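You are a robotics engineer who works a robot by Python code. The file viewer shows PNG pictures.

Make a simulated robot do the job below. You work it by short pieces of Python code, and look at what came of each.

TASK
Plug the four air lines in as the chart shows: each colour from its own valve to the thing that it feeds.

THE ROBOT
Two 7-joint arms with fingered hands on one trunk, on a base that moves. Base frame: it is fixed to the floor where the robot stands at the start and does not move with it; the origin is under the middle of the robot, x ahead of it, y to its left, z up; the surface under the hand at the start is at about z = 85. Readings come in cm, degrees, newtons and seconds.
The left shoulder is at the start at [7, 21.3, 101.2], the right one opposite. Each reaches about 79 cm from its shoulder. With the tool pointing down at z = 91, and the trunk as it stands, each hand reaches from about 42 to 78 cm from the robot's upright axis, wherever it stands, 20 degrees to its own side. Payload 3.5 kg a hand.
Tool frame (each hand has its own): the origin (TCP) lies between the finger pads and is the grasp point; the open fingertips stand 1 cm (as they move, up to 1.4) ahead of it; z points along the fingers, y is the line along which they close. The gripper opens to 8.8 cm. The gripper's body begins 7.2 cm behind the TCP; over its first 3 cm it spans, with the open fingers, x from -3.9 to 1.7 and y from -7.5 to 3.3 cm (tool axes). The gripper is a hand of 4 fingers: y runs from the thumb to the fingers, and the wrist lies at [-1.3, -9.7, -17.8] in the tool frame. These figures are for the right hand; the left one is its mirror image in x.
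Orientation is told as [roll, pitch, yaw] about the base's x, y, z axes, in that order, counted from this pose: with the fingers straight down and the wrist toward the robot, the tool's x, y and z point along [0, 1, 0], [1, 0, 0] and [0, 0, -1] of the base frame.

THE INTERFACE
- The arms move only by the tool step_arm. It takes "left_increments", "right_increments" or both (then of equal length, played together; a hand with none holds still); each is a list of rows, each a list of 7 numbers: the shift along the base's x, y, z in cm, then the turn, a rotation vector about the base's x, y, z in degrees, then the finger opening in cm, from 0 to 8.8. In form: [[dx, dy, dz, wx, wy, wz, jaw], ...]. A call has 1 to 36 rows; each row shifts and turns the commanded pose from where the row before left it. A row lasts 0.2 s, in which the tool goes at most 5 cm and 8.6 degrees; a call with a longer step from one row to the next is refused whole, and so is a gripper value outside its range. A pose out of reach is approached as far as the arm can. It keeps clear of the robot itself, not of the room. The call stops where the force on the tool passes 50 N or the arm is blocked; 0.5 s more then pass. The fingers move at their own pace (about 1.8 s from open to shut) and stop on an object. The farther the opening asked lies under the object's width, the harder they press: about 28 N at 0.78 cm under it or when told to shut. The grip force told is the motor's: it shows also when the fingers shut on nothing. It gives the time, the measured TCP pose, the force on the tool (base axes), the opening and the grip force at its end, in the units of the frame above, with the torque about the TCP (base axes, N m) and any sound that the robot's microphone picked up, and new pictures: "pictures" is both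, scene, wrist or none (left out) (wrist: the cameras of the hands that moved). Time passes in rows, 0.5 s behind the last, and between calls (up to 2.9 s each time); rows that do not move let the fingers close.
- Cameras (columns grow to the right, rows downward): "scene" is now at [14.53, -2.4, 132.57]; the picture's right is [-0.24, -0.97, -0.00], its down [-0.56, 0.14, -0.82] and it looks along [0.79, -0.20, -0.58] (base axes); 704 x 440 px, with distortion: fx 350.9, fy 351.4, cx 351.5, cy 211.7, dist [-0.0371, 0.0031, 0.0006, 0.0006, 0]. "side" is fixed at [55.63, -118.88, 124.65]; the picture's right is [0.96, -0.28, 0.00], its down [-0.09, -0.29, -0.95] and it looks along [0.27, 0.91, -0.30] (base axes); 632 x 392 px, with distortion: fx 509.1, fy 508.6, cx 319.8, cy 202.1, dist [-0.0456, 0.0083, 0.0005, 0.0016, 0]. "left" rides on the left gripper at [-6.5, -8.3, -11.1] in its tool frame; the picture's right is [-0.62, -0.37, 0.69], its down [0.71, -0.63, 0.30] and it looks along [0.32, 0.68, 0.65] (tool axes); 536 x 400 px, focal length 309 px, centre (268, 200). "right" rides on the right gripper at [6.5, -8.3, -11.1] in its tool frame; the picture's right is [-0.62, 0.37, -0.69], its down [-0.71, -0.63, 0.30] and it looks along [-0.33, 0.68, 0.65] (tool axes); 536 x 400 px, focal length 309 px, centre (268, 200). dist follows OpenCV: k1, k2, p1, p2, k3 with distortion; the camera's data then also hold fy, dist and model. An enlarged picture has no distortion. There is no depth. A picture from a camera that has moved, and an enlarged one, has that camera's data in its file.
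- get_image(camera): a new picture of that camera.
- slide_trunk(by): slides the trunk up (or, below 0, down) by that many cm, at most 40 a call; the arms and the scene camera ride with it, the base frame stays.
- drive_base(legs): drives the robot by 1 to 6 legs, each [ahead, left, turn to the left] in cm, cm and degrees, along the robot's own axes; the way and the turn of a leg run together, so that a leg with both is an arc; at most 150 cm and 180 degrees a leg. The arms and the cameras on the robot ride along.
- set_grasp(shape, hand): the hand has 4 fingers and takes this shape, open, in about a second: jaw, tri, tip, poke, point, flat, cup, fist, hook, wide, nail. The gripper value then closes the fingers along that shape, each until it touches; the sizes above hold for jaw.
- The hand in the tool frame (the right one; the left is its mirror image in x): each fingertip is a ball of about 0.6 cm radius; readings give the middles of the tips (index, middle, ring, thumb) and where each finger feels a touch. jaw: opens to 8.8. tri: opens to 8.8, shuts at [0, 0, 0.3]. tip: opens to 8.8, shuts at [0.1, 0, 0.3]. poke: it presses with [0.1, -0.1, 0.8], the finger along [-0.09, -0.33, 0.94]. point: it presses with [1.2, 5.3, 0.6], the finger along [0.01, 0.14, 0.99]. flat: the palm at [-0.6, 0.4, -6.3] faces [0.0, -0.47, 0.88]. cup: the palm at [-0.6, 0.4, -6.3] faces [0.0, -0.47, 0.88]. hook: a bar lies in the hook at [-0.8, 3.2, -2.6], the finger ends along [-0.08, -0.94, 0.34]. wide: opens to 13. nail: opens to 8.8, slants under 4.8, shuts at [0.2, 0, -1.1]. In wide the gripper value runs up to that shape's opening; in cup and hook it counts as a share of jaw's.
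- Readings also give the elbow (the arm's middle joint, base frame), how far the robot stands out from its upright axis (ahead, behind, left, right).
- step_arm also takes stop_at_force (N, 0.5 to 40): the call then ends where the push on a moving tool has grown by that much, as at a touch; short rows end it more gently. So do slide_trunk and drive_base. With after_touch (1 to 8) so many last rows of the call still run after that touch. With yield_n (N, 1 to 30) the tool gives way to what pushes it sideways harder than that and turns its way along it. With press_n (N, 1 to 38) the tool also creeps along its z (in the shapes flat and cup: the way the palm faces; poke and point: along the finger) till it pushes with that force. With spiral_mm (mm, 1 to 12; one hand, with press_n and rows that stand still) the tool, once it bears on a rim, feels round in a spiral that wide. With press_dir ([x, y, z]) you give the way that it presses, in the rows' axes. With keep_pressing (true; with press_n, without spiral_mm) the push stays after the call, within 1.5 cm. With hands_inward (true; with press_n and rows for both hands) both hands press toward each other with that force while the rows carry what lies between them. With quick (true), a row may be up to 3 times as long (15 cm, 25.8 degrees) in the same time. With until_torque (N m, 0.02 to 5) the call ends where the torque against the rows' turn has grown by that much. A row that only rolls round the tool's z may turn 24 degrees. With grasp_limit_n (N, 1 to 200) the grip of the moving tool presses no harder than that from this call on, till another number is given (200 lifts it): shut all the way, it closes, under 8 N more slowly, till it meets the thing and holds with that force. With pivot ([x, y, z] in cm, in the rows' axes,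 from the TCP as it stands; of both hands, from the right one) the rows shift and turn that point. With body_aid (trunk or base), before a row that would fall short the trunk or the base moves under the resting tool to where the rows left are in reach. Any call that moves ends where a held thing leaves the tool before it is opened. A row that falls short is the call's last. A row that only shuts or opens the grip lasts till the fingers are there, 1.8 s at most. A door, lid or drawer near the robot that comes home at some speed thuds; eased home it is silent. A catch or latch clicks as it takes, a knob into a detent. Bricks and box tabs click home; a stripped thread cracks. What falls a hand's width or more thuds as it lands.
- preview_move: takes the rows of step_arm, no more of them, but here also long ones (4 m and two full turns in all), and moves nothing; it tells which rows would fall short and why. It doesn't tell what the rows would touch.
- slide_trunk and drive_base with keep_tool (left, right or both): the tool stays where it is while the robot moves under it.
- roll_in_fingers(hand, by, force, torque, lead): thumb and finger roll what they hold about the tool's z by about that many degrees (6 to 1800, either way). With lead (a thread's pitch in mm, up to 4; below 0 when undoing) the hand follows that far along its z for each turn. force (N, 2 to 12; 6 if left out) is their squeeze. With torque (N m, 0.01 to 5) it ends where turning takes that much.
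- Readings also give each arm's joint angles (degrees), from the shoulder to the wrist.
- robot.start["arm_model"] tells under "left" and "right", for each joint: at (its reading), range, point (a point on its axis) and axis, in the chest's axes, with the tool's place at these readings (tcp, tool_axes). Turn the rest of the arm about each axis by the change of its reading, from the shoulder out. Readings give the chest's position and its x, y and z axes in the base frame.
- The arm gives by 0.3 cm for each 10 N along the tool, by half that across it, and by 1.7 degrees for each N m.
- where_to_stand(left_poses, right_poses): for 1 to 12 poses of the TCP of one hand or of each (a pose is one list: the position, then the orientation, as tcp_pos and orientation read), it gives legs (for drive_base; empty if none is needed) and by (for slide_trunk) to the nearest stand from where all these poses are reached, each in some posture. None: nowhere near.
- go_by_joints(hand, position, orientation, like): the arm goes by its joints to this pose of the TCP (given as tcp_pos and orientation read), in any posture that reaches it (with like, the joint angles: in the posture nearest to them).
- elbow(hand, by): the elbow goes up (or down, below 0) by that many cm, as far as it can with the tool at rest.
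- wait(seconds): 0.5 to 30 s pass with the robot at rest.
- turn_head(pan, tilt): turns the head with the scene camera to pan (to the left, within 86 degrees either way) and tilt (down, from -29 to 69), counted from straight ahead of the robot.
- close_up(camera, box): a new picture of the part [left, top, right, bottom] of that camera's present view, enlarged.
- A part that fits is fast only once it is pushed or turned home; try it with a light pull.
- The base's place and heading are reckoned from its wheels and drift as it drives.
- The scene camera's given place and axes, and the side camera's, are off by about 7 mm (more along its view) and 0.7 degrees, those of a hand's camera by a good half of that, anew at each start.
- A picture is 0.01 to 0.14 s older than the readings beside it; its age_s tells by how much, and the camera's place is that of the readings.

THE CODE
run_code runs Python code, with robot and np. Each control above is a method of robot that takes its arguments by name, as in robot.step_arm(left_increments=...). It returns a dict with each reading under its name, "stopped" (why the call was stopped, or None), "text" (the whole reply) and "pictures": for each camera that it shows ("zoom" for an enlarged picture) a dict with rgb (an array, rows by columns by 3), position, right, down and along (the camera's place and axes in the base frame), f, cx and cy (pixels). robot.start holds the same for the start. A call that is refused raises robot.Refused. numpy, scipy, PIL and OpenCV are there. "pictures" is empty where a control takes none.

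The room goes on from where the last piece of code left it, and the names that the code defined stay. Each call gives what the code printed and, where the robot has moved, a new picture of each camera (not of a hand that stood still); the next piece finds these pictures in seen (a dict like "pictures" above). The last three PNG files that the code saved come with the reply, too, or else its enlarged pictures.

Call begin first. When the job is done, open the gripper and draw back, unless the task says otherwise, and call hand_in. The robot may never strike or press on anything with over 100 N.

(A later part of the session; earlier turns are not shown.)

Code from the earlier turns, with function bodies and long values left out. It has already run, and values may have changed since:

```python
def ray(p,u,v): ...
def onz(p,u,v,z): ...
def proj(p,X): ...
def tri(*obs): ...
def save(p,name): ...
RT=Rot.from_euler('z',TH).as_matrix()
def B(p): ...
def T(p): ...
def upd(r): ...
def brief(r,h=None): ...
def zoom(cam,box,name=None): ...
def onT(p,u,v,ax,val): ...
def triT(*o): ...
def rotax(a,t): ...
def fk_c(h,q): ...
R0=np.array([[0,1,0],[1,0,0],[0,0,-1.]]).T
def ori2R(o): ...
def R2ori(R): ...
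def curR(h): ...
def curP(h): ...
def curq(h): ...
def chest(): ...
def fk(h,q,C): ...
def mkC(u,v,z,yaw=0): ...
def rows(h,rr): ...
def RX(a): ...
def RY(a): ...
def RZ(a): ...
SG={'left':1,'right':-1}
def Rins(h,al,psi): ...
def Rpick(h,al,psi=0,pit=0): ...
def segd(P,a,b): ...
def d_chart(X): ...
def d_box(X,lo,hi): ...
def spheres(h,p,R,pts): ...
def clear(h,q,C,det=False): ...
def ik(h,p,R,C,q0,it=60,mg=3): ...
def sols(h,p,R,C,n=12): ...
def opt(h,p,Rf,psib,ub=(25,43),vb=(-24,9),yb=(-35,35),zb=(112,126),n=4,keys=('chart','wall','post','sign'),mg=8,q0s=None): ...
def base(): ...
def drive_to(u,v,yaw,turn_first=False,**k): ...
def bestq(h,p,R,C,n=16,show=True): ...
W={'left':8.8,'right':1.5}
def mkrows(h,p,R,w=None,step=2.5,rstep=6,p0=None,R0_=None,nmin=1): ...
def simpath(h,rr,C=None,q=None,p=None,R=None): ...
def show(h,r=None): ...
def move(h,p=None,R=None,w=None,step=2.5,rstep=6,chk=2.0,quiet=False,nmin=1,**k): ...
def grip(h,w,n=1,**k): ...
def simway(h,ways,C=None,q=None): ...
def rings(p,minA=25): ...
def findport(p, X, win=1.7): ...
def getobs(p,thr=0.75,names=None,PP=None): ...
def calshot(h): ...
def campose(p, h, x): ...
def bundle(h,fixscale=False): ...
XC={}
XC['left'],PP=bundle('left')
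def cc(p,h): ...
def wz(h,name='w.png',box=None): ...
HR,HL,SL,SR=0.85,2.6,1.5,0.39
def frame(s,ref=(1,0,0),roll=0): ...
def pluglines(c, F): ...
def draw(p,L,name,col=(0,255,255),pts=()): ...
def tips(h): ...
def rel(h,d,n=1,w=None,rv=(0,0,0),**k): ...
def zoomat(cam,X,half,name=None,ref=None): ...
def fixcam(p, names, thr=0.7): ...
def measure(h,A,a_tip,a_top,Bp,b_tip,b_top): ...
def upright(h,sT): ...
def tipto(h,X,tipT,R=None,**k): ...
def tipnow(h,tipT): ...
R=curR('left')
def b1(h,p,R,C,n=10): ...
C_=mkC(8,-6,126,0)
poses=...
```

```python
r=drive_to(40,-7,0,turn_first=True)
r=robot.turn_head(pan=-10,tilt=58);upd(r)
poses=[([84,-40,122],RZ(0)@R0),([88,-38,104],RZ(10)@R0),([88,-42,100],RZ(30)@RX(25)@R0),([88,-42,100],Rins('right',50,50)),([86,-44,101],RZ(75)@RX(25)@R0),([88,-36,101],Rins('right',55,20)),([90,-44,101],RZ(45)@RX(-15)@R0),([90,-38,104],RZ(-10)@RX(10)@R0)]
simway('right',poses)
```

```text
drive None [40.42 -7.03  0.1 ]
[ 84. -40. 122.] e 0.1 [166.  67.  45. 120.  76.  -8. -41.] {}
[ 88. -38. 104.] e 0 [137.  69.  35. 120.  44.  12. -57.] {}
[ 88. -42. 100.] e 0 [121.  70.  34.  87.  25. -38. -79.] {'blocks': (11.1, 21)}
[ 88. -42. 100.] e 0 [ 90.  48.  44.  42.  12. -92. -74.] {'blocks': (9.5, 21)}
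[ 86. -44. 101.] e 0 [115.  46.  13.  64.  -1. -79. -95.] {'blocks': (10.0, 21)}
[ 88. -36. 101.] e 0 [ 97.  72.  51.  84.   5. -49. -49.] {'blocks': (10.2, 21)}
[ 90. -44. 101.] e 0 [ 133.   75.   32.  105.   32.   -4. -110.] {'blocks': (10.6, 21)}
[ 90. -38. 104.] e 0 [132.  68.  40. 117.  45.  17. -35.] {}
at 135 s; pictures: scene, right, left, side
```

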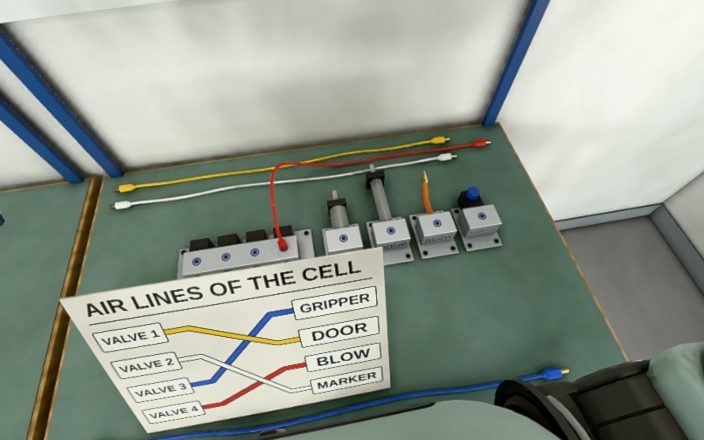

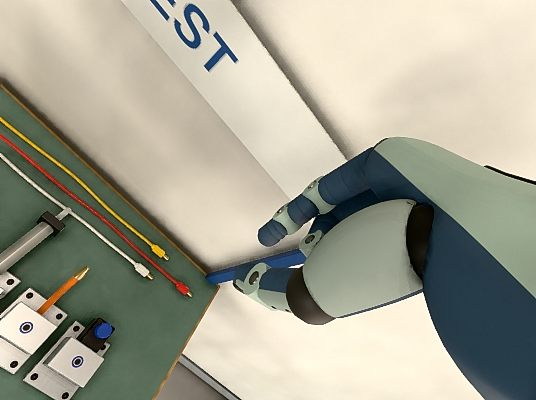

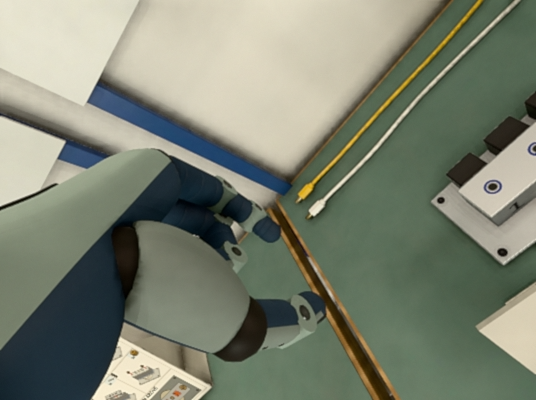

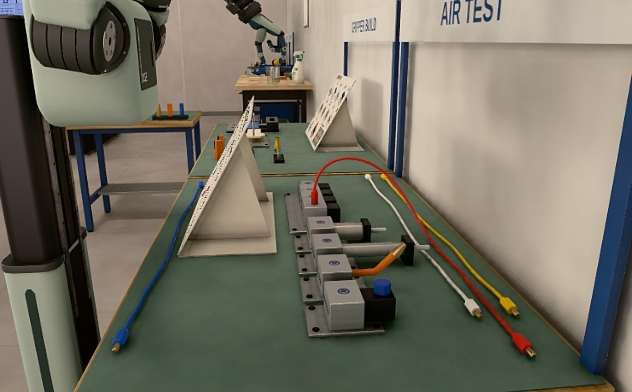

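```python
W['right']=3.0
poses=[([86,-38,118],RZ(0)@R0),([88,-38,104],RZ(10)@R0),([88,-42,100],RZ(30)@RX(25)@R0),([87,-42,100],Rins('right',50,45)),([86,-44,101],RZ(75)@RX(25)@R0),([87,-36,101],Rins('right',55,20)),([88,-46,101],RZ(45)@RX(-10)@R0),([88,-38,104],RZ(-10)@RX(10)@R0)]
for pp,RR in poses:
    move('right',pp,RR,quiet=True);print(pp,curq('right').round(0));calshot('right')
PP1=PP
XC['right'],PP=bundle('right')
```

```text
[86, -38, 118] [159.  64.  43. 122.  68.  -2. -38.]
    B [ 86.17 -32.6   90.1 ] 0.93
    M [ 86.2  -42.75  90.1 ] 0.91
[88, -38, 104] [139.  69.  34. 120.  43.  13. -57.]
    B [ 86.1  -32.48  90.1 ] 0.9
    M [ 86.13 -42.68  90.1 ] 0.88
[88, -42, 100] [124.  70.  31.  89.  25. -38. -78.]
    G [ 86.12 -12.22  90.1 ] 0.94
    D [ 86.13 -22.2   90.1 ] 0.92
    B [ 86.15 -32.26  90.1 ] 0.9
    M [ 86.16 -42.41  90.1 ] 0.9
[87, -42, 100] [ 95.  55.  43.  54.  11. -83. -71.]
    V1 [86.41 16.65 90.1 ] 0.8
    G [ 86.41 -12.31  90.1 ] 0.92
    D [ 86.39 -22.23  90.1 ] 0.93
    B [ 86.37 -32.23  90.1 ] 0.92
    M [ 86.35 -42.32  90.1 ] 0.9
[86, -44, 101] [116.  46.  12.  65.  -2. -78. -94.]
    V1 [86.27 18.14 90.1 ] 0.84
    G [ 86.31 -11.69  90.1 ] 0.91
    D [ 86.31 -21.8   90.1 ] 0.92
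    B [ 86.33 -31.94  90.1 ] 0.91
    M [ 86.33 -42.12  90.1 ] 0.8
[87, -36, 101] [102.  74.  46.  88.   5. -48. -49.]
    V1 [86.53 16.67 90.1 ] 0.86
    V2 [86.51 11.02 90.1 ] 0.85
    G [ 86.45 -12.5   90.1 ] 0.94
    D [ 86.42 -22.49  90.1 ] 0.91
    B [ 86.39 -32.55  90.1 ] 0.9
[88, -46, 101] [ 139.   80.   30.  103.   39.  -11. -113.]
    B [ 85.97 -31.88  90.1 ] 0.9
    M [ 86.03 -42.03  90.1 ] 0.89
[88, -38, 104] [136.  71.  38. 122.  48.  18. -34.]
    B [ 86.07 -32.59  90.1 ] 0.91
    M [ 86.08 -42.84  90.1 ] 0.88
cam [-0.21  0.29  0.39  0.03 -0.36  0.59] sd [0.08 0.09 0.13 0.14 0.15 0.17 0.13 0.14] cost 13.596677155152515 52
{'V1': array([86.19, 16.96, 90.06]), 'V2': array([86.16, 11.22, 90.08]), 'V3': array([86.13,  5.68, 90.1 ]), 'V4': array([86.1 , -0.14, 90.12]), 'G': array([ 86.04, -12.56,  90.16]), 'D': array([ 85.99, -22.48,  90.19]), 'B': array([ 85.94, -32.4 ,  90.22]), 'M': array([ 85.89, -42.31,  90.25])}
[[-0.02  0.01 -0.01 -0.03 -0.05 -0.01]
 [ 0.   -0.04 -0.    0.07 -0.01  0.01]
 [ 0.04 -0.02  0.02  0.03  0.06 -0.03]
 [ 0.    0.03 -0.06  0.06 -0.03  0.05]
 [-0.03 -0.06  0.02  0.05 -0.01  0.1 ]
 [-0.02  0.04 -0.01 -0.12 -0.05 -0.08]
 [ 0.05  0.05  0.03 -0.08  0.09 -0.01]
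 [-0.02 -0.01  0.01  0.03 -0.04  0.  ]]
at 153 s; pictures: scene, right, side
```

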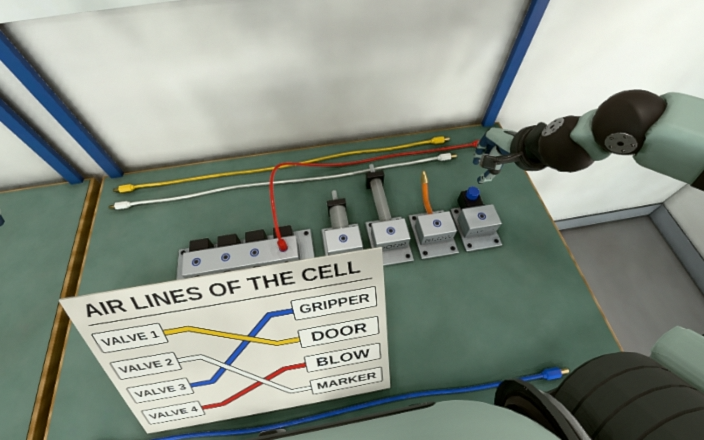

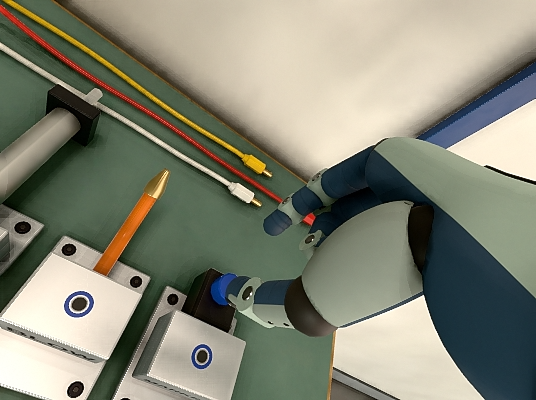

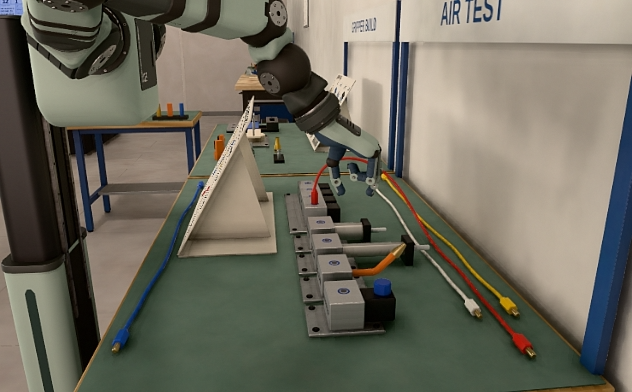

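```python
move('right',[88,-42,118],RZ(0)@R0)
show('left')
r=drive_to(6,-6,0)
r=robot.turn_head(pan=0,tilt=55);upd(r)
show('left');show('right')
simway('left',[([52,33,108],RX(20)@R0),([54,34,95],Rpick('left',50)),([56.9,34,86],Rpick('left',50))])
simway('right',[([52,-45,108],RX(-20)@R0),([54,-46,95],Rpick('right',50)),([54.8,-46,86],Rpick('right',50))])
```

```text
right p [ 87.85 -41.82 117.96] F [-0.32  0.66 -0.1 ] M [-0.01  0.01 -0.01] w 2.99 g 0.0 q [157.  67.  44. 114.  69.  -3. -48.] {}
  > right joints allow a turn about the tool's z of: [260.0, -220.0]
left p [ 77.71  29.19 120.16] F [-1.38  0.37  0.3 ] M [ 0.03  0.01 -0.04] w 3.41 g 0.2 q [159. -14. -68. 132. -60. -14. -27.] {'chart': 11.5}
drive None [ 6.46 -6.23  0.4 ]
left p [ 43.33  30.18 120.24] F [-0.42 -0.48 -0.5 ] M [-0.01 -0.    0.01] w 3.41 g 0.0 q [159. -14. -68. 132. -60. -14. -27.] {}
right p [ 54.06 -40.9  118.09] F [ 0.31 -0.05 -0.9 ] M [ 0.   -0.01  0.  ] w 2.99 g 0.0 q [157.  67.  44. 114.  69.  -3. -48.] {}
[ 52.  33. 108.] e 0 [131. -20. -54. 125. -43.  20. -17.] {}
[54. 34. 95.] e 0 [110. -20. -27. 115.  12.  35.   8.] {'chart': (7.3, 20), 'table': (11.3, 20)}
[56.9 34.  86. ] e 0 [ 93. -15. -26.  96.  20.  30.  12.] {'chart': (2.2, 18), 'table': (2.3, 20)}
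[ 52. -45. 108.] e 0 [147.  68.  34. 124.  66.  25. -49.] {}
[ 54. -46.  95.] e 0 [112.  44.  31. 113.  59.  51. -35.] {'table': (11.3, 20)}
[ 54.8 -46.   86. ] e 0 [ 96.  37.  29.  99.  45.  54. -40.] {'table': (2.3, 20)}
at 163 s; pictures: scene, right, left, side
```

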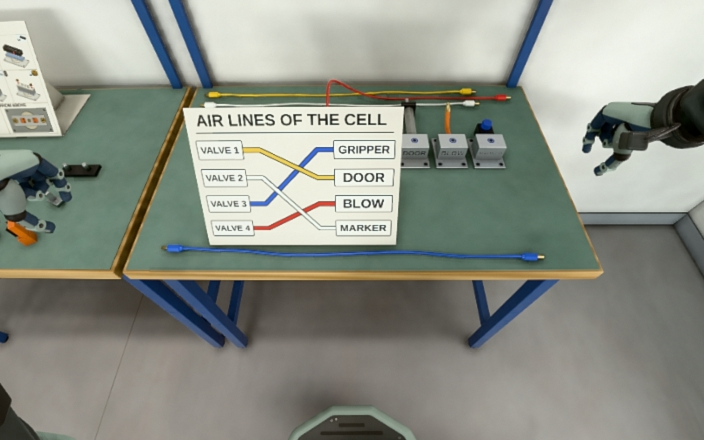

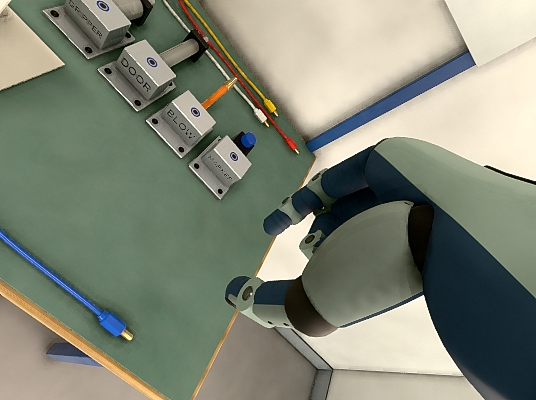

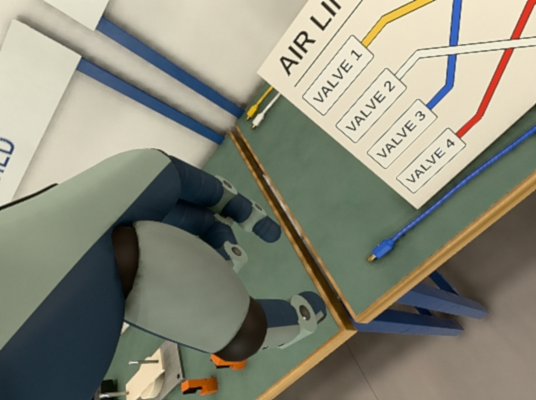

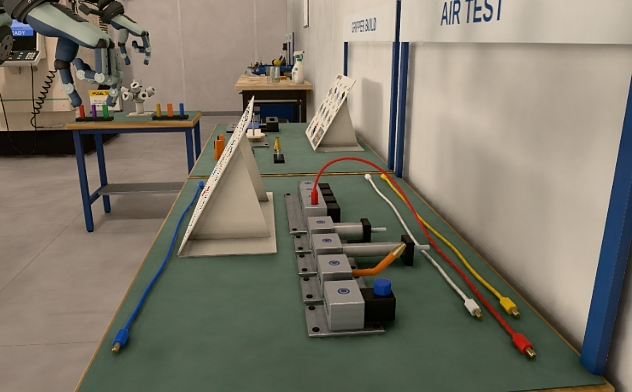

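```python
def goj(h,p,R,like):
    r=robot.go_by_joints(hand=h,position=[float(x) for x in B(p)],orientation=[float(x) for x in R2ori(RT@R)],like=[float(x) for x in like]);upd(r);show(h,r);return r
goj('left',[50,33,106],RX(20)@R0,[135,55,20,120,55,25,-40])
move('left',[55,33.5,92],Rpick('left',50),w=3.0)
move('right',[52,-45,106],RX(-20)@R0)
move('right',[54,-45.5,92],Rpick('right',50),w=3.0)
zL=wz('left','wl.png',[250,120,450,320]);zR=wz('right','wr.png',[86,120,286,320])
```

```text
left p [ 50.03  33.03 105.95] F [0.3  0.05 0.1 ] M [-0.02  0.01  0.  ] w 3.41 g 0.0 q [149.  67.  29. 129.  64.  28. -47.] {}
left p [54.9  33.31 92.16] F [-0.27  0.36 -0.4 ] M [ 0.03 -0.   -0.01] w 3.09 g 0.0 q [106.  38.  32. 108.  56.  51. -34.] {'chart': 5.3, 'table': 8.4}
  > left joints allow a turn about the tool's z of: [220.0, -20.0]
right p [ 51.99 -44.89 106.14] F [ 0.11  0.53 -0.3 ] M [-0.    0.01 -0.01] w 2.99 g 0.1 q [146.  68.  32. 125.  64.  28. -49.] {}
  > right joints allow a turn about the tool's z of: [240.0, -200.0]
right p [ 54.32 -45.57  91.88] F [-0.63  0.7  -0.4 ] M [ 0.01 -0.02  0.02] w 2.99 g 0.1 q [107.  41.  31. 110.  56.  53. -34.] {'table': 8.4}
  > right joints allow a turn about the tool's z of: [10.0, -220.0]
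at 172 s; pictures: scene, right, left, side, wl.png, wr.png
```

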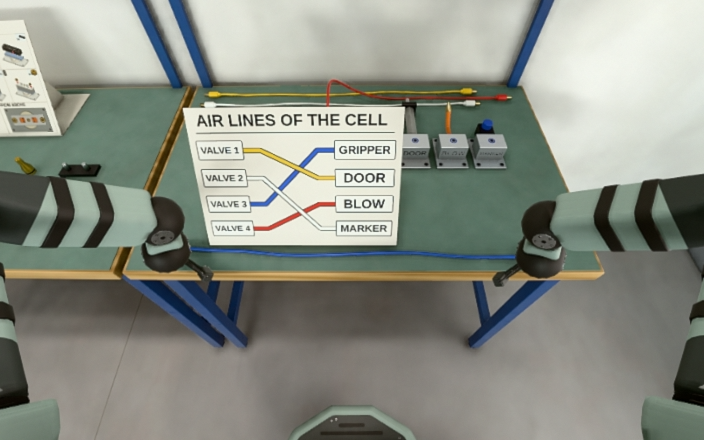

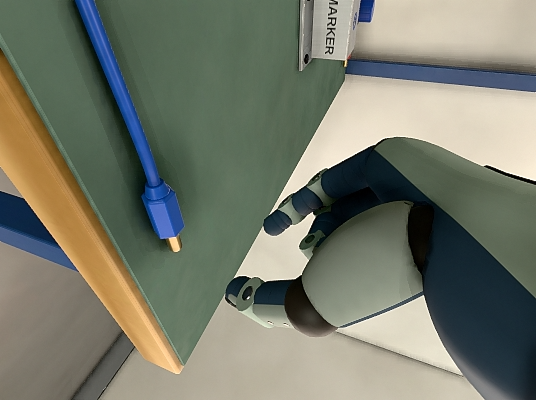

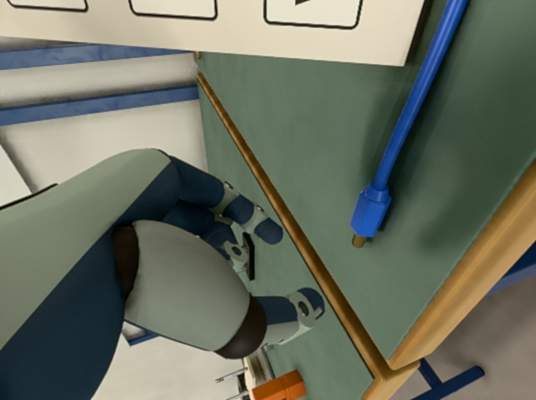

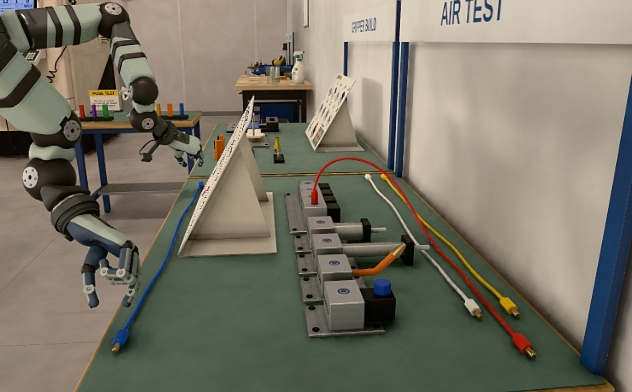

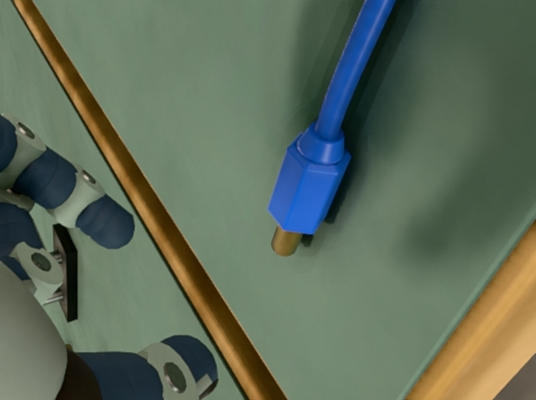

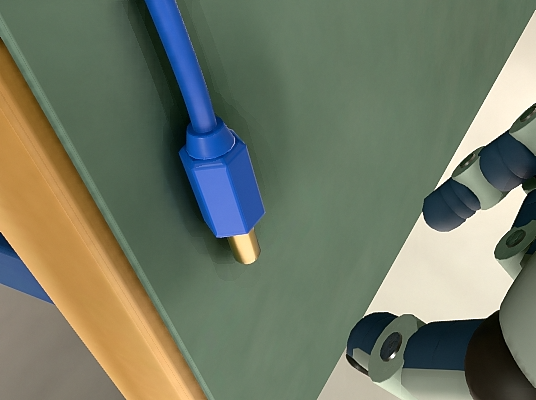

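```python
def pluglines(c,F):
    an=np.radians(np.arange(7)*60);hx=np.c_[HR*np.cos(an),HR*np.sin(an),0*an];a2=np.linspace(0,2*np.pi,25);ci=np.c_[np.cos(a2),np.sin(a2),0*a2]
    L=[hx-[0,0,0.08],hx-[0,0,2.5]]+[np.array([h-[0,0,0.08],h-[0,0,2.5]]) for h in hx[:6]]+[ci*SR+[0,0,SL],ci*0.45-[0,0,3.3],np.array([[0,0,SL],[0,0,-3.3]])]
    return [l@F.T+c for l in L]
def lying(p,tip,top,z=85.8,name=None):
    a=onT(p,*tip,2,z);b=onT(p,*top,2,z);s=(a-b)/np.linalg.norm(a-b);mid=(a+b)/2
    c=mid+0.9*s;print('tip',a,'top',b,'len',np.linalg.norm(a-b).round(2),'dir',np.degrees(np.arctan2(s[1],s[0])).round(1),'hexfront',c)
    if name: draw(p,pluglines(c,frame(s,np.cross(s,[0,0,1]))),name)
    return c,s
cL,sL=lying(zL,(283,245),(328,130),name='ol.png');cR,sR=lying(zR,(247,254),(204,125),name='or.png')
L=cc(seen['left'],'left');print('chart corner',onT(L,404,66,2,85.4),'edge',onT(L,388,360,2,85),onT(L,535,158,2,85))
```

```text
tip [57.05 36.59 85.8 ] top [56.86 31.68 85.8 ] len 4.91 dir 87.8 hexfront [56.99 35.04 85.8 ]
tip [ 54.75 -48.15  85.8 ] top [ 54.91 -43.27  85.8 ] len 4.88 dir -91.8 hexfront [ 54.8  -46.61  85.8 ]
chart corner [58.16 26.04 85.4 ] edge [51.86 43.52 85.  ] [51.88 26.92 85.  ]
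at 172 s; pictures: ol.png, or.png
```

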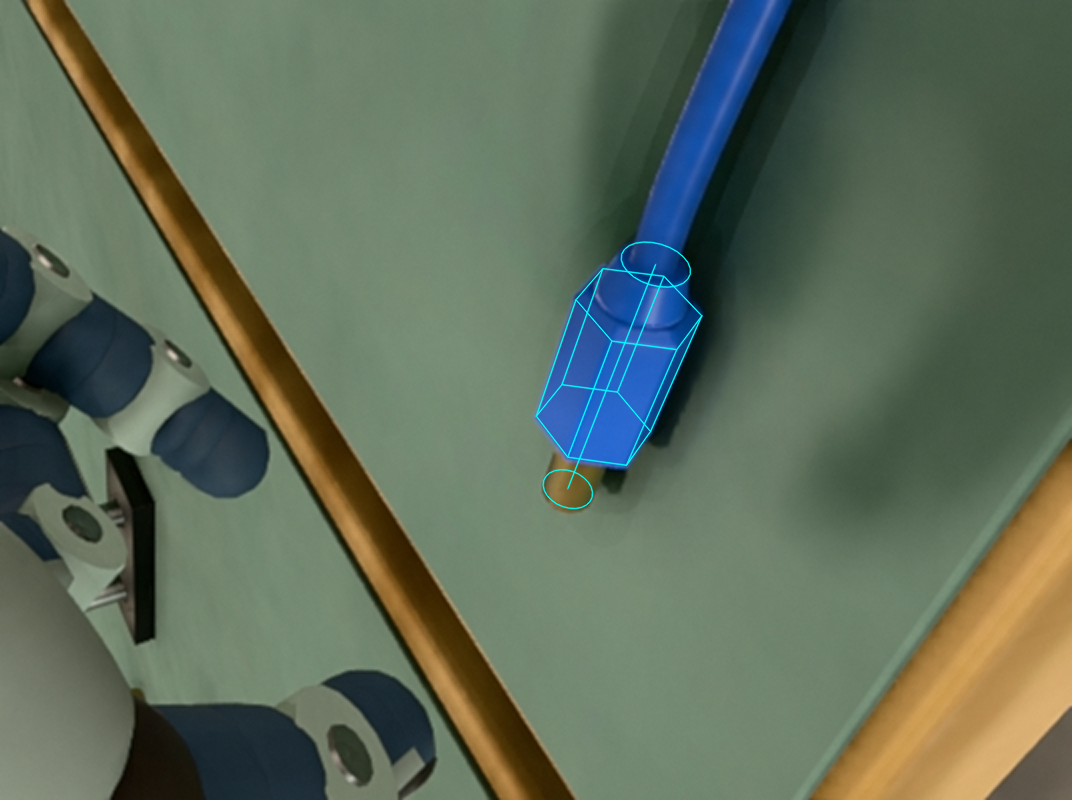

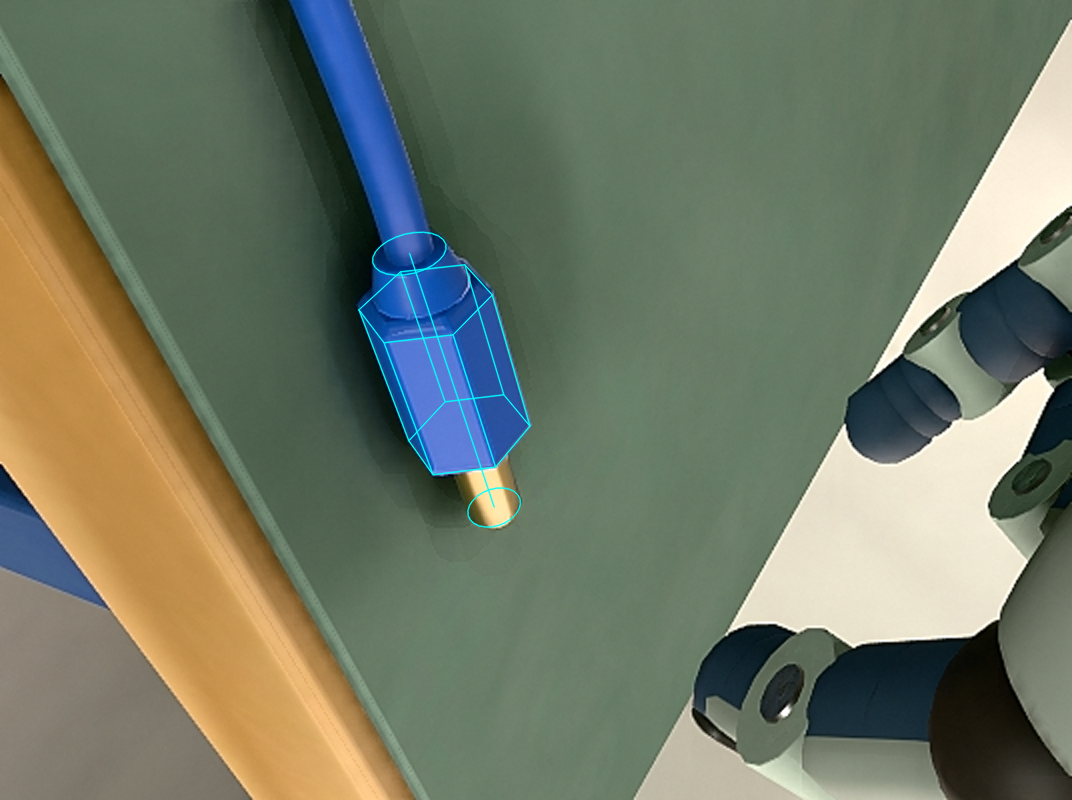

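```python
def straddle(h,c,s,al=50,w=2.6,du=0.0,back=1.55):
    psi=np.degrees(np.arctan2(s[1],s[0]))-90*SG[h];R=Rpick(h,al,psi);g=c-back*s+np.array([du,0,0])
    move(h,[g[0],g[1],88.2],R,w=w,step=1.2,rstep=3,chk=1.0,stop_at_force=5,quiet=True)
    move(h,[g[0],g[1],86.7],R,step=0.5,rstep=3,chk=1.0,stop_at_force=4,quiet=True)
    move(h,[g[0],g[1],85.5],R,step=0.13,chk=1.0,stop_at_force=3)
    print('goal',g,'tips',tips(h))
straddle('left',cL,sL);straddle('right',cR,sR)
zL=wz('left','wl.png');zR=wz('right','wr.png');zs_=zoom('side',[130,130,250,210],'s.png')
```

```text
left p [56.93 33.51 85.97] F [ 0.15 -0.28 -0.1 ] M [ 0.01  0.   -0.02] w 2.71 g 0.0 q [ 97.  33.  28.  96.  40.  52. -42.] {'chart': 1.9, 'table': 2.3}
  STOPPED stopped in row 9 (left hand): the force on the tool changed by as much as was asked; the commanded pose now lies on the row's line, as far along as the tool got
  > left joints allow a turn about the tool's z of: [160.0, -30.0]
  > stopped in row 9 (left hand): the force on the tool changed by as much as was asked; the commanded pose now lies on the row's line, as far along as the tool got
goal [56.93 33.49 85.8 ] tips [array([58.81, 33.5 , 85.68]), array([54.96, 33.79, 85.8 ])]
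right p [ 54.82 -44.99  85.98] F [ 0.56 -0.31 -0.9 ] M [-0.01  0.02  0.01] w 2.7 g 0.1 q [ 95.  35.  31.  99.  51.  54. -32.] {'table': 2.4}
  STOPPED stopped in row 9 (right hand): the force on the tool changed by as much as was asked; the commanded pose now lies on the row's line, as far along as the tool got
  > right_touch: [-, -, -, [0.28, -2.33, 1.02]]
  > right joints allow a turn about the tool's z of: [20.0, -250.0]
  > stopped in row 9 (right hand): the force on the tool changed by as much as was asked; the commanded pose now lies on the row's line, as far along as the tool got
goal [ 54.85 -45.06  85.8 ] tips [array([ 56.68, -45.23,  85.65]), array([ 52.77, -45.13,  85.76])]
at 183 s; pictures: scene, right, left, side, wl.png, wr.png, s.png
```

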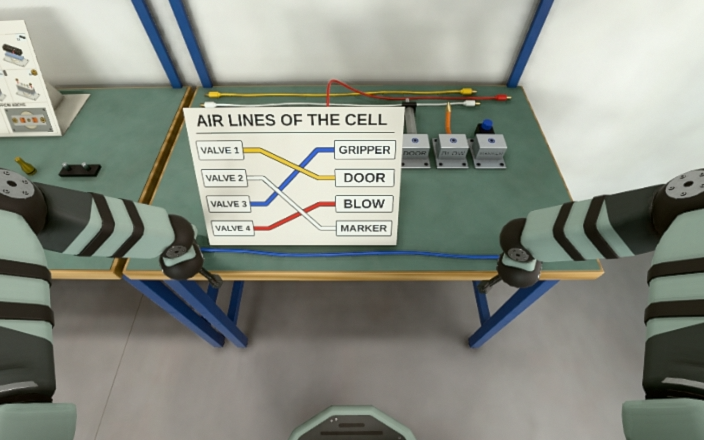

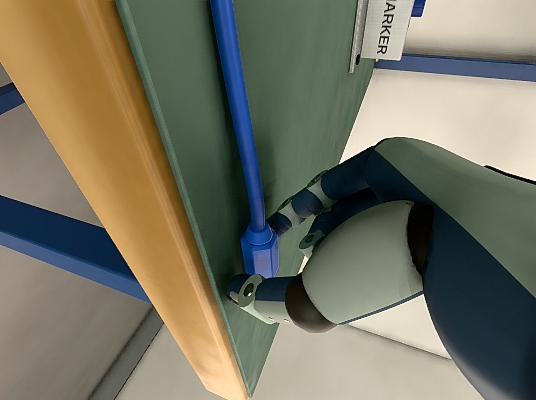

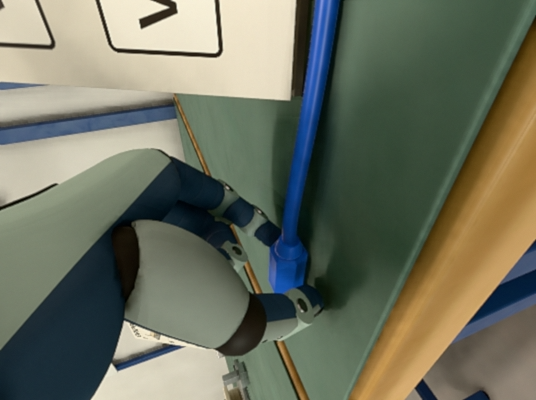

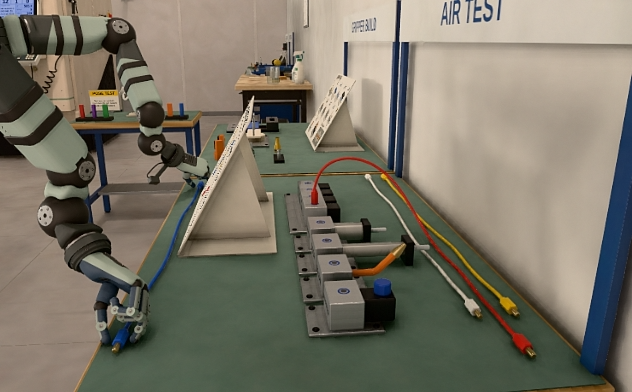

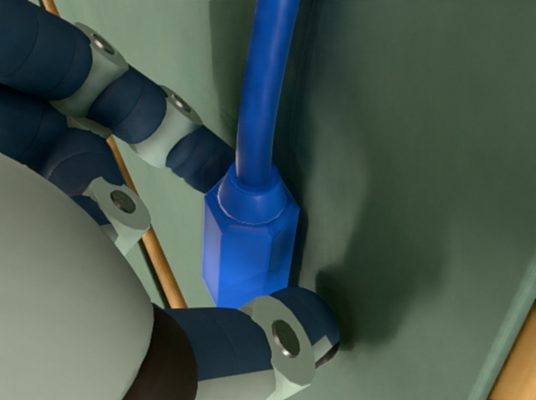

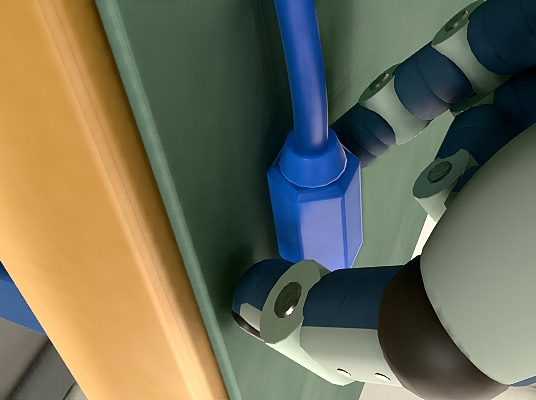

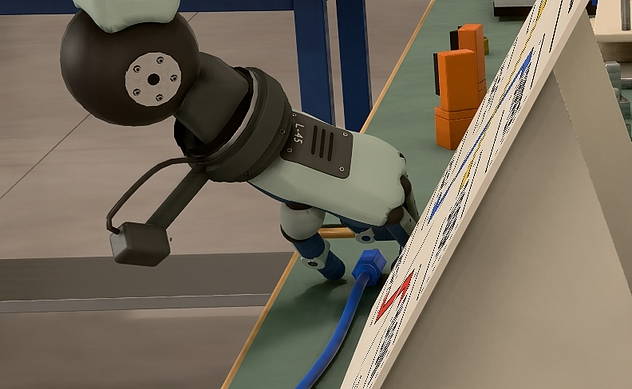

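```python
for h in('left','right'):
    r=robot.step_arm(**rows(h,[[0,0,0.06,0,0,0,W[h]]]));upd(r)
    r=grip(h,1.9,1);r=grip(h,0,3);show(h,r)
zL=wz('left','wl.png');zR=wz('right','wr.png')
```

```text
left p [57.01 33.51 85.98] F [ 0.4  -0.54 -0.4 ] M [ 0.    0.   -0.02] w 1.28 g 27.6 q [ 97.  33.  28.  97.  41.  52. -42.] {'chart': 2.0, 'table': 2.4}
  > left_mean force: [0.02, 0.03, 0.44]
  > left_touch: [[-0.05, 0.76, 0.22], -, -, [0.01, -0.79, 0.19]]
  > right_mean force: [-0.14, 0.01, 1.76]
  > right_touch: [-, -, -, [0.37, -2.29, 1.06]]
  > left joints allow a turn about the tool's z of: [170.0, -30.0]
right p [ 54.85 -45.22  86.03] F [-0.45  0.23  0.  ] M [ 0.    0.   -0.03] w 1.43 g 28.4 q [ 96.  35.  30.  99.  51.  54. -32.] {'table': 2.5}
  > left_mean force: [0.17, 0.26, 0.29]
  > left_touch: [[-0.02, 0.82, 0.16], -, -, [-0.16, -0.88, 0.22]]
  > right_mean force: [-0.29, 0.1, 0.47]
  > right_touch: [[0.03, 0.79, 0.16], -, -, [-0.04, -0.71, 0.21]]
  > right joints allow a turn about the tool's z of: [20.0, -250.0]
at 189 s; pictures: scene, right, left, side, wl.png, wr.png
```

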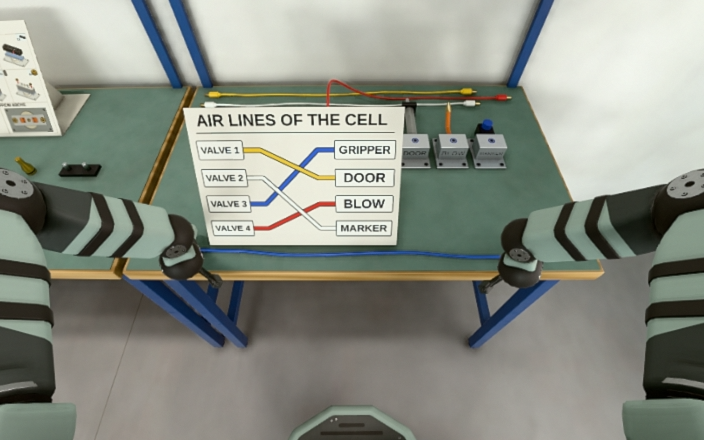

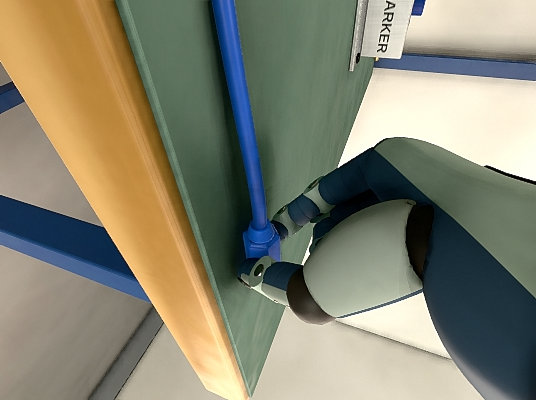

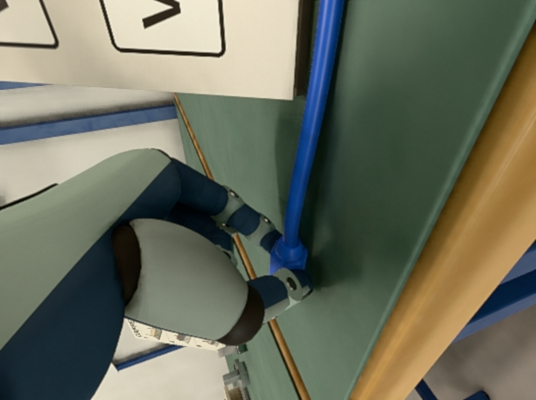

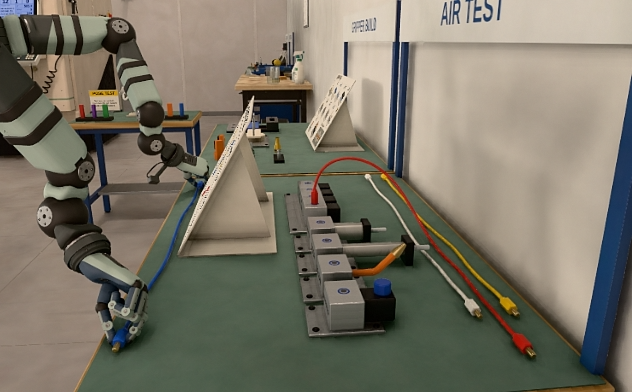

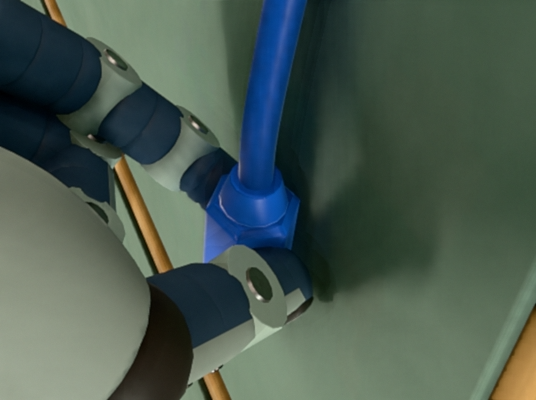

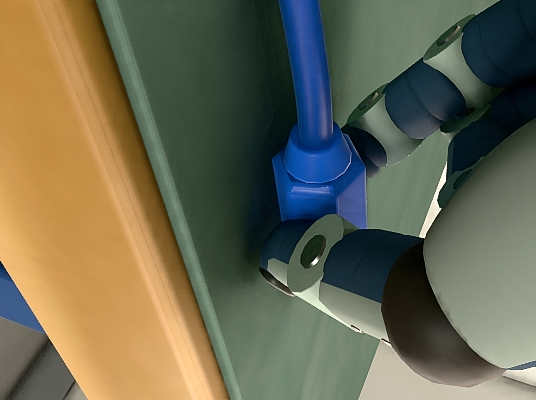

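```python
def move2(pl,Rl,pr,Rr,step=2.0,rstep=5,chk=1.5,**k):
    n=max(len(mkrows('left',pl,Rl,None,step,rstep)),len(mkrows('right',pr,Rr,None,step,rstep)))
    a=mkrows('left',pl,Rl,None,step,rstep,nmin=n);b=mkrows('right',pr,Rr,None,step,rstep,nmin=n)
    for h,rr in(('left',a),('right',b)):
        q,e,wo=simpath(h,rr)
        if e>0.5 or min(wo[x][0] for x in('chart','sign','post'))<chk: raise Exception(f'path check {h} {e} {wo} {q}')
    for i in range(0,n,36):
        r=robot.step_arm(**rows('left',a[i:i+36]),**rows('right',b[i:i+36]),**k);upd(r)
        if r['stopped']: break
    show('left');show('right',r);return r
move2([55.5,32.7,93],None,[54,-44.3,93],None,step=1.0)
move2([55,30,110],RX(15)@R0,[55,-42,110],RX(-15)@R0)
move2([57,29,127],RX(0)@R0,[57,-41,127],RX(0)@R0)
r=robot.turn_head(pan=0,tilt=35);upd(r)
```

```text
left p [55.57 32.61 93.03] F [ 0.45 -0.23 -0.1 ] M [-0.01 -0.    0.  ] w 1.28 g 28.7 q [109.  37.  29. 109.  54.  51. -36.] {'chart': 4.9, 'table': 9.5}
right p [ 53.97 -44.54  93.  ] F [-0.    0.61  0.1 ] M [-0.04 -0.01  0.04] w 1.43 g 27.7 q [107.  39.  33. 111.  65.  52. -25.] {'table': 9.6}
  > left_touch: [[-0.13, 0.85, 0.16], -, -, [-0.13, -0.76, 0.19]]
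  > right_touch: [[0.01, 0.78, 0.13], -, -, [0.06, -0.72, 0.2]]
  > left joints allow a turn about the tool's z of: [210.0, -20.0]
  > right joints allow a turn about the tool's z of: [210.0, -220.0]
left p [ 55.02  29.98 110.11] F [ 0.42  0.48 -0.4 ] M [0.02 0.02 0.  ] w 1.28 g 27.7 q [146.  58.  36. 119.  60.  16. -44.] {}
right p [ 55.21 -41.69 110.2 ] F [ 0.85  0.35 -0.6 ] M [-0.01 -0.   -0.03] w 1.43 g 27.6 q [143.  61.  41. 119.  65.  17. -44.] {}
  > left_touch: [[-0.1, 0.74, 0.26], -, -, [-0.14, -0.69, 0.23]]
  > right_touch: [[0.0, 0.78, 0.24], -, -, [-0.01, -0.77, 0.17]]
  > left joints allow a turn about the tool's z of: [220.0, -230.0]
  > right joints allow a turn about the tool's z of: [230.0, -220.0]
left p [ 56.94  29.25 127.16] F [-0.23  0.16 -1.1 ] M [ 0.05 -0.01  0.01] w 1.24 g 28.1 q [159.  52.  44.  96.  68. -17. -52.] {}
right p [ 56.74 -40.94 126.75] F [-0.73  0.68 -0.2 ] M [-0.01 -0.01  0.01] w 1.43 g 28.4 q [157.  56.  50.  96.  73. -14. -53.] {}
  > left_touch: [[-0.07, 0.82, 0.18], -, -, [0.01, -0.66, 0.19]]
  > right_touch: [[0.01, 0.73, 0.16], -, -, [0.04, -0.67, 0.18]]
  > left joints allow a turn about the tool's z of: [110.0, -110.0]
  > right joints allow a turn about the tool's z of: [110.0, -120.0]
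at 197 s; pictures: scene, right, left, side
```

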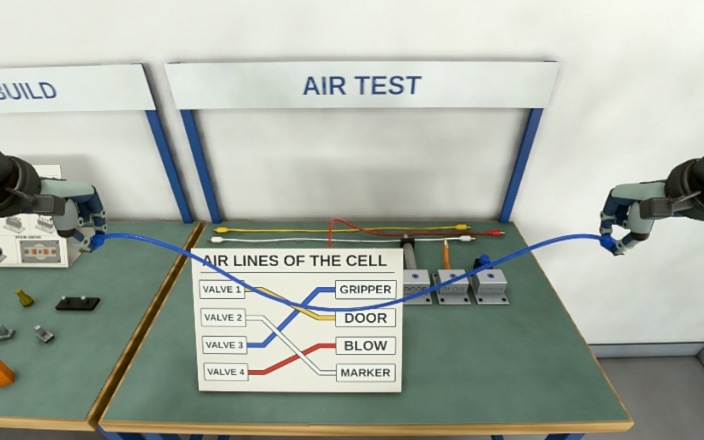

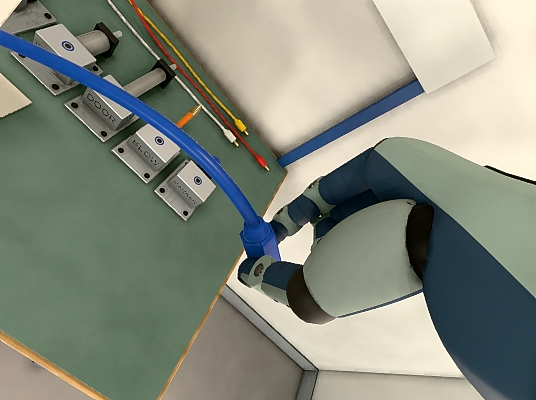

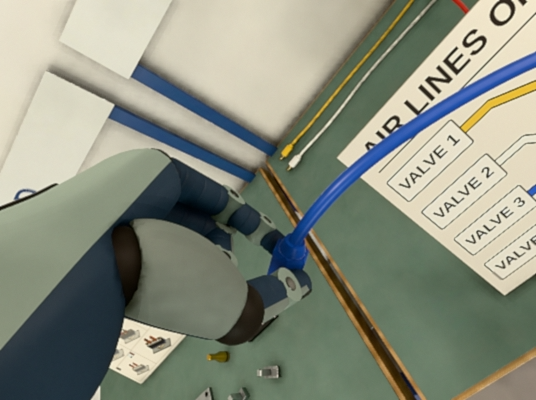

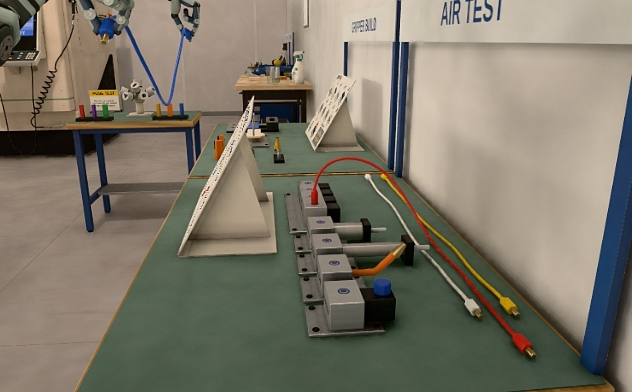

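```python
move2([59,31,131],None,[59,-43,131],None)
r=drive_to(14,-6,0)
p=zoom('side',[130,0,330,125],'s.png')
```

```text
left p [ 58.97  30.83 130.75] F [ 0.96 -0.85 -0.1 ] M [ 0.02 -0.01  0.  ] w 1.23 g 27.7 q [158.  46.  43.  82.  68. -24. -58.] {}
right p [ 59.16 -43.04 130.98] F [-1.48  0.35  0.1 ] M [0.   0.03 0.  ] w 1.43 g 27.7 q [156.  48.  48.  79.  73. -22. -62.] {}
  > left_touch: [[-0.11, 0.78, 0.24], -, -, [-0.12, -0.62, 0.15]]
  > right_touch: [[0.01, 0.77, 0.23], -, -, [-0.09, -0.69, 0.21]]
  > left joints allow a turn about the tool's z of: [90.0, -90.0]
  > right joints allow a turn about the tool's z of: [90.0, -90.0]
drive None [13.98 -6.1   0.6 ]
at 200 s; pictures: scene, right, left, side, s.png
```

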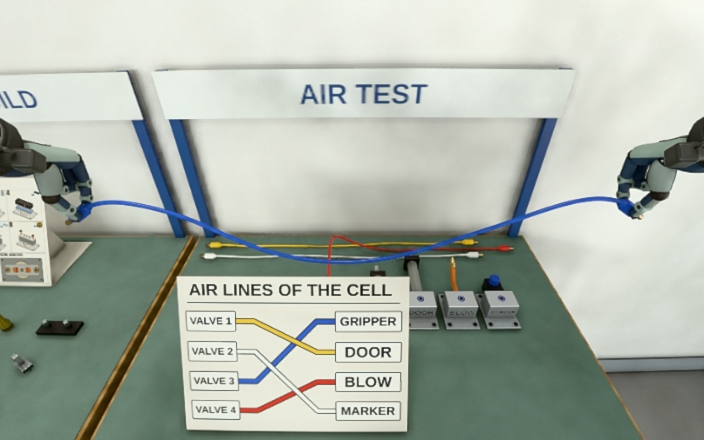

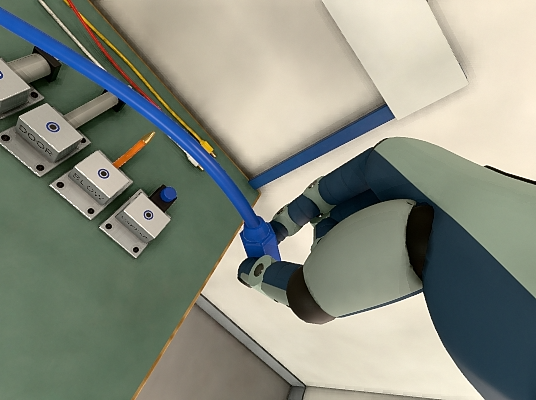

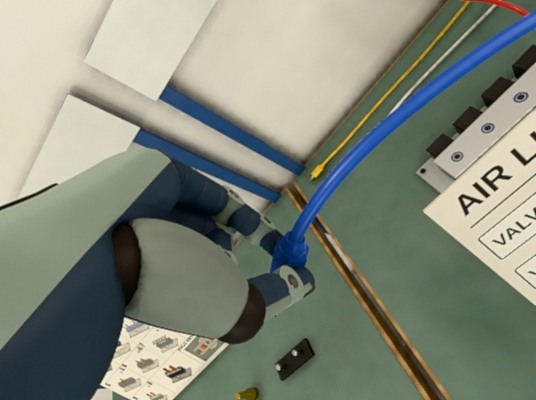

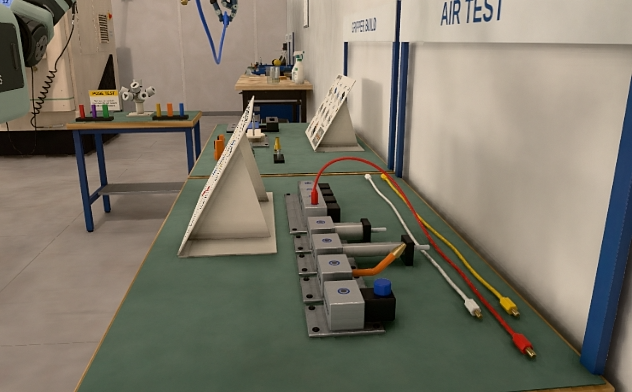

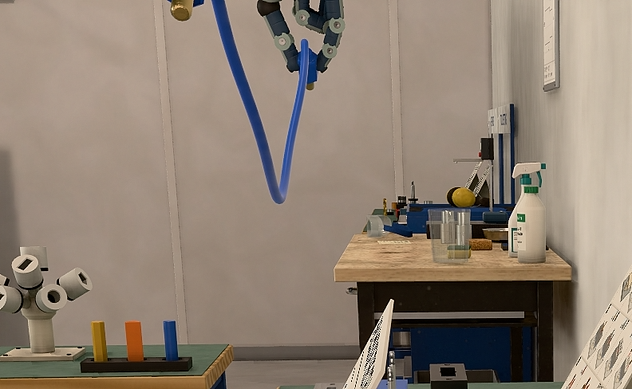

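```python
r=drive_to(41.5,-4,0.6)
r=robot.turn_head(pan=0,tilt=55);upd(r)
show('left');show('right')
print('yaw0')
simway('left',[([97,24,116],RZ(-15)@RX(-15)@R0),([94,14,106],Rins('left',45,-40))])
simway('right',[([97,-36,116],RZ(10)@RX(15)@R0),([94,-34,106],Rins('right',45,30))])
```

```text
drive None [40.98 -3.9   0.6 ]
left p [ 93.95  33.28 130.73] F [ 0.38 -0.44  0.6 ] M [ 0.02  0.01 -0.03] w 1.22 g 27.8 q [157.  46.  43.  82.  68. -24. -58.] {}
right p [ 94.05 -40.55 130.83] F [0.03 0.41 0.5 ] M [-0.02  0.02 -0.02] w 1.38 g 28.3 q [156.  48.  48.  79.  73. -22. -62.] {}
yaw0
[ 97.  24. 116.] e 0 [134.  54.  49.  92.  43. -21. -53.] {'sign': (11.6, 18)}
[ 94.  14. 106.] e 0 [103.  47.  57.  77.  18. -51. -55.] {'chart': (11.3, 7)}
[ 97. -36. 116.] e 0 [135.  61.  50.  89.  50. -20. -59.] {'sign': (11.8, 18)}
[ 94. -34. 106.] e 0 [105.  60.  54.  68.  25. -60. -64.] {}
at 208 s; pictures: scene, right, left, side
```

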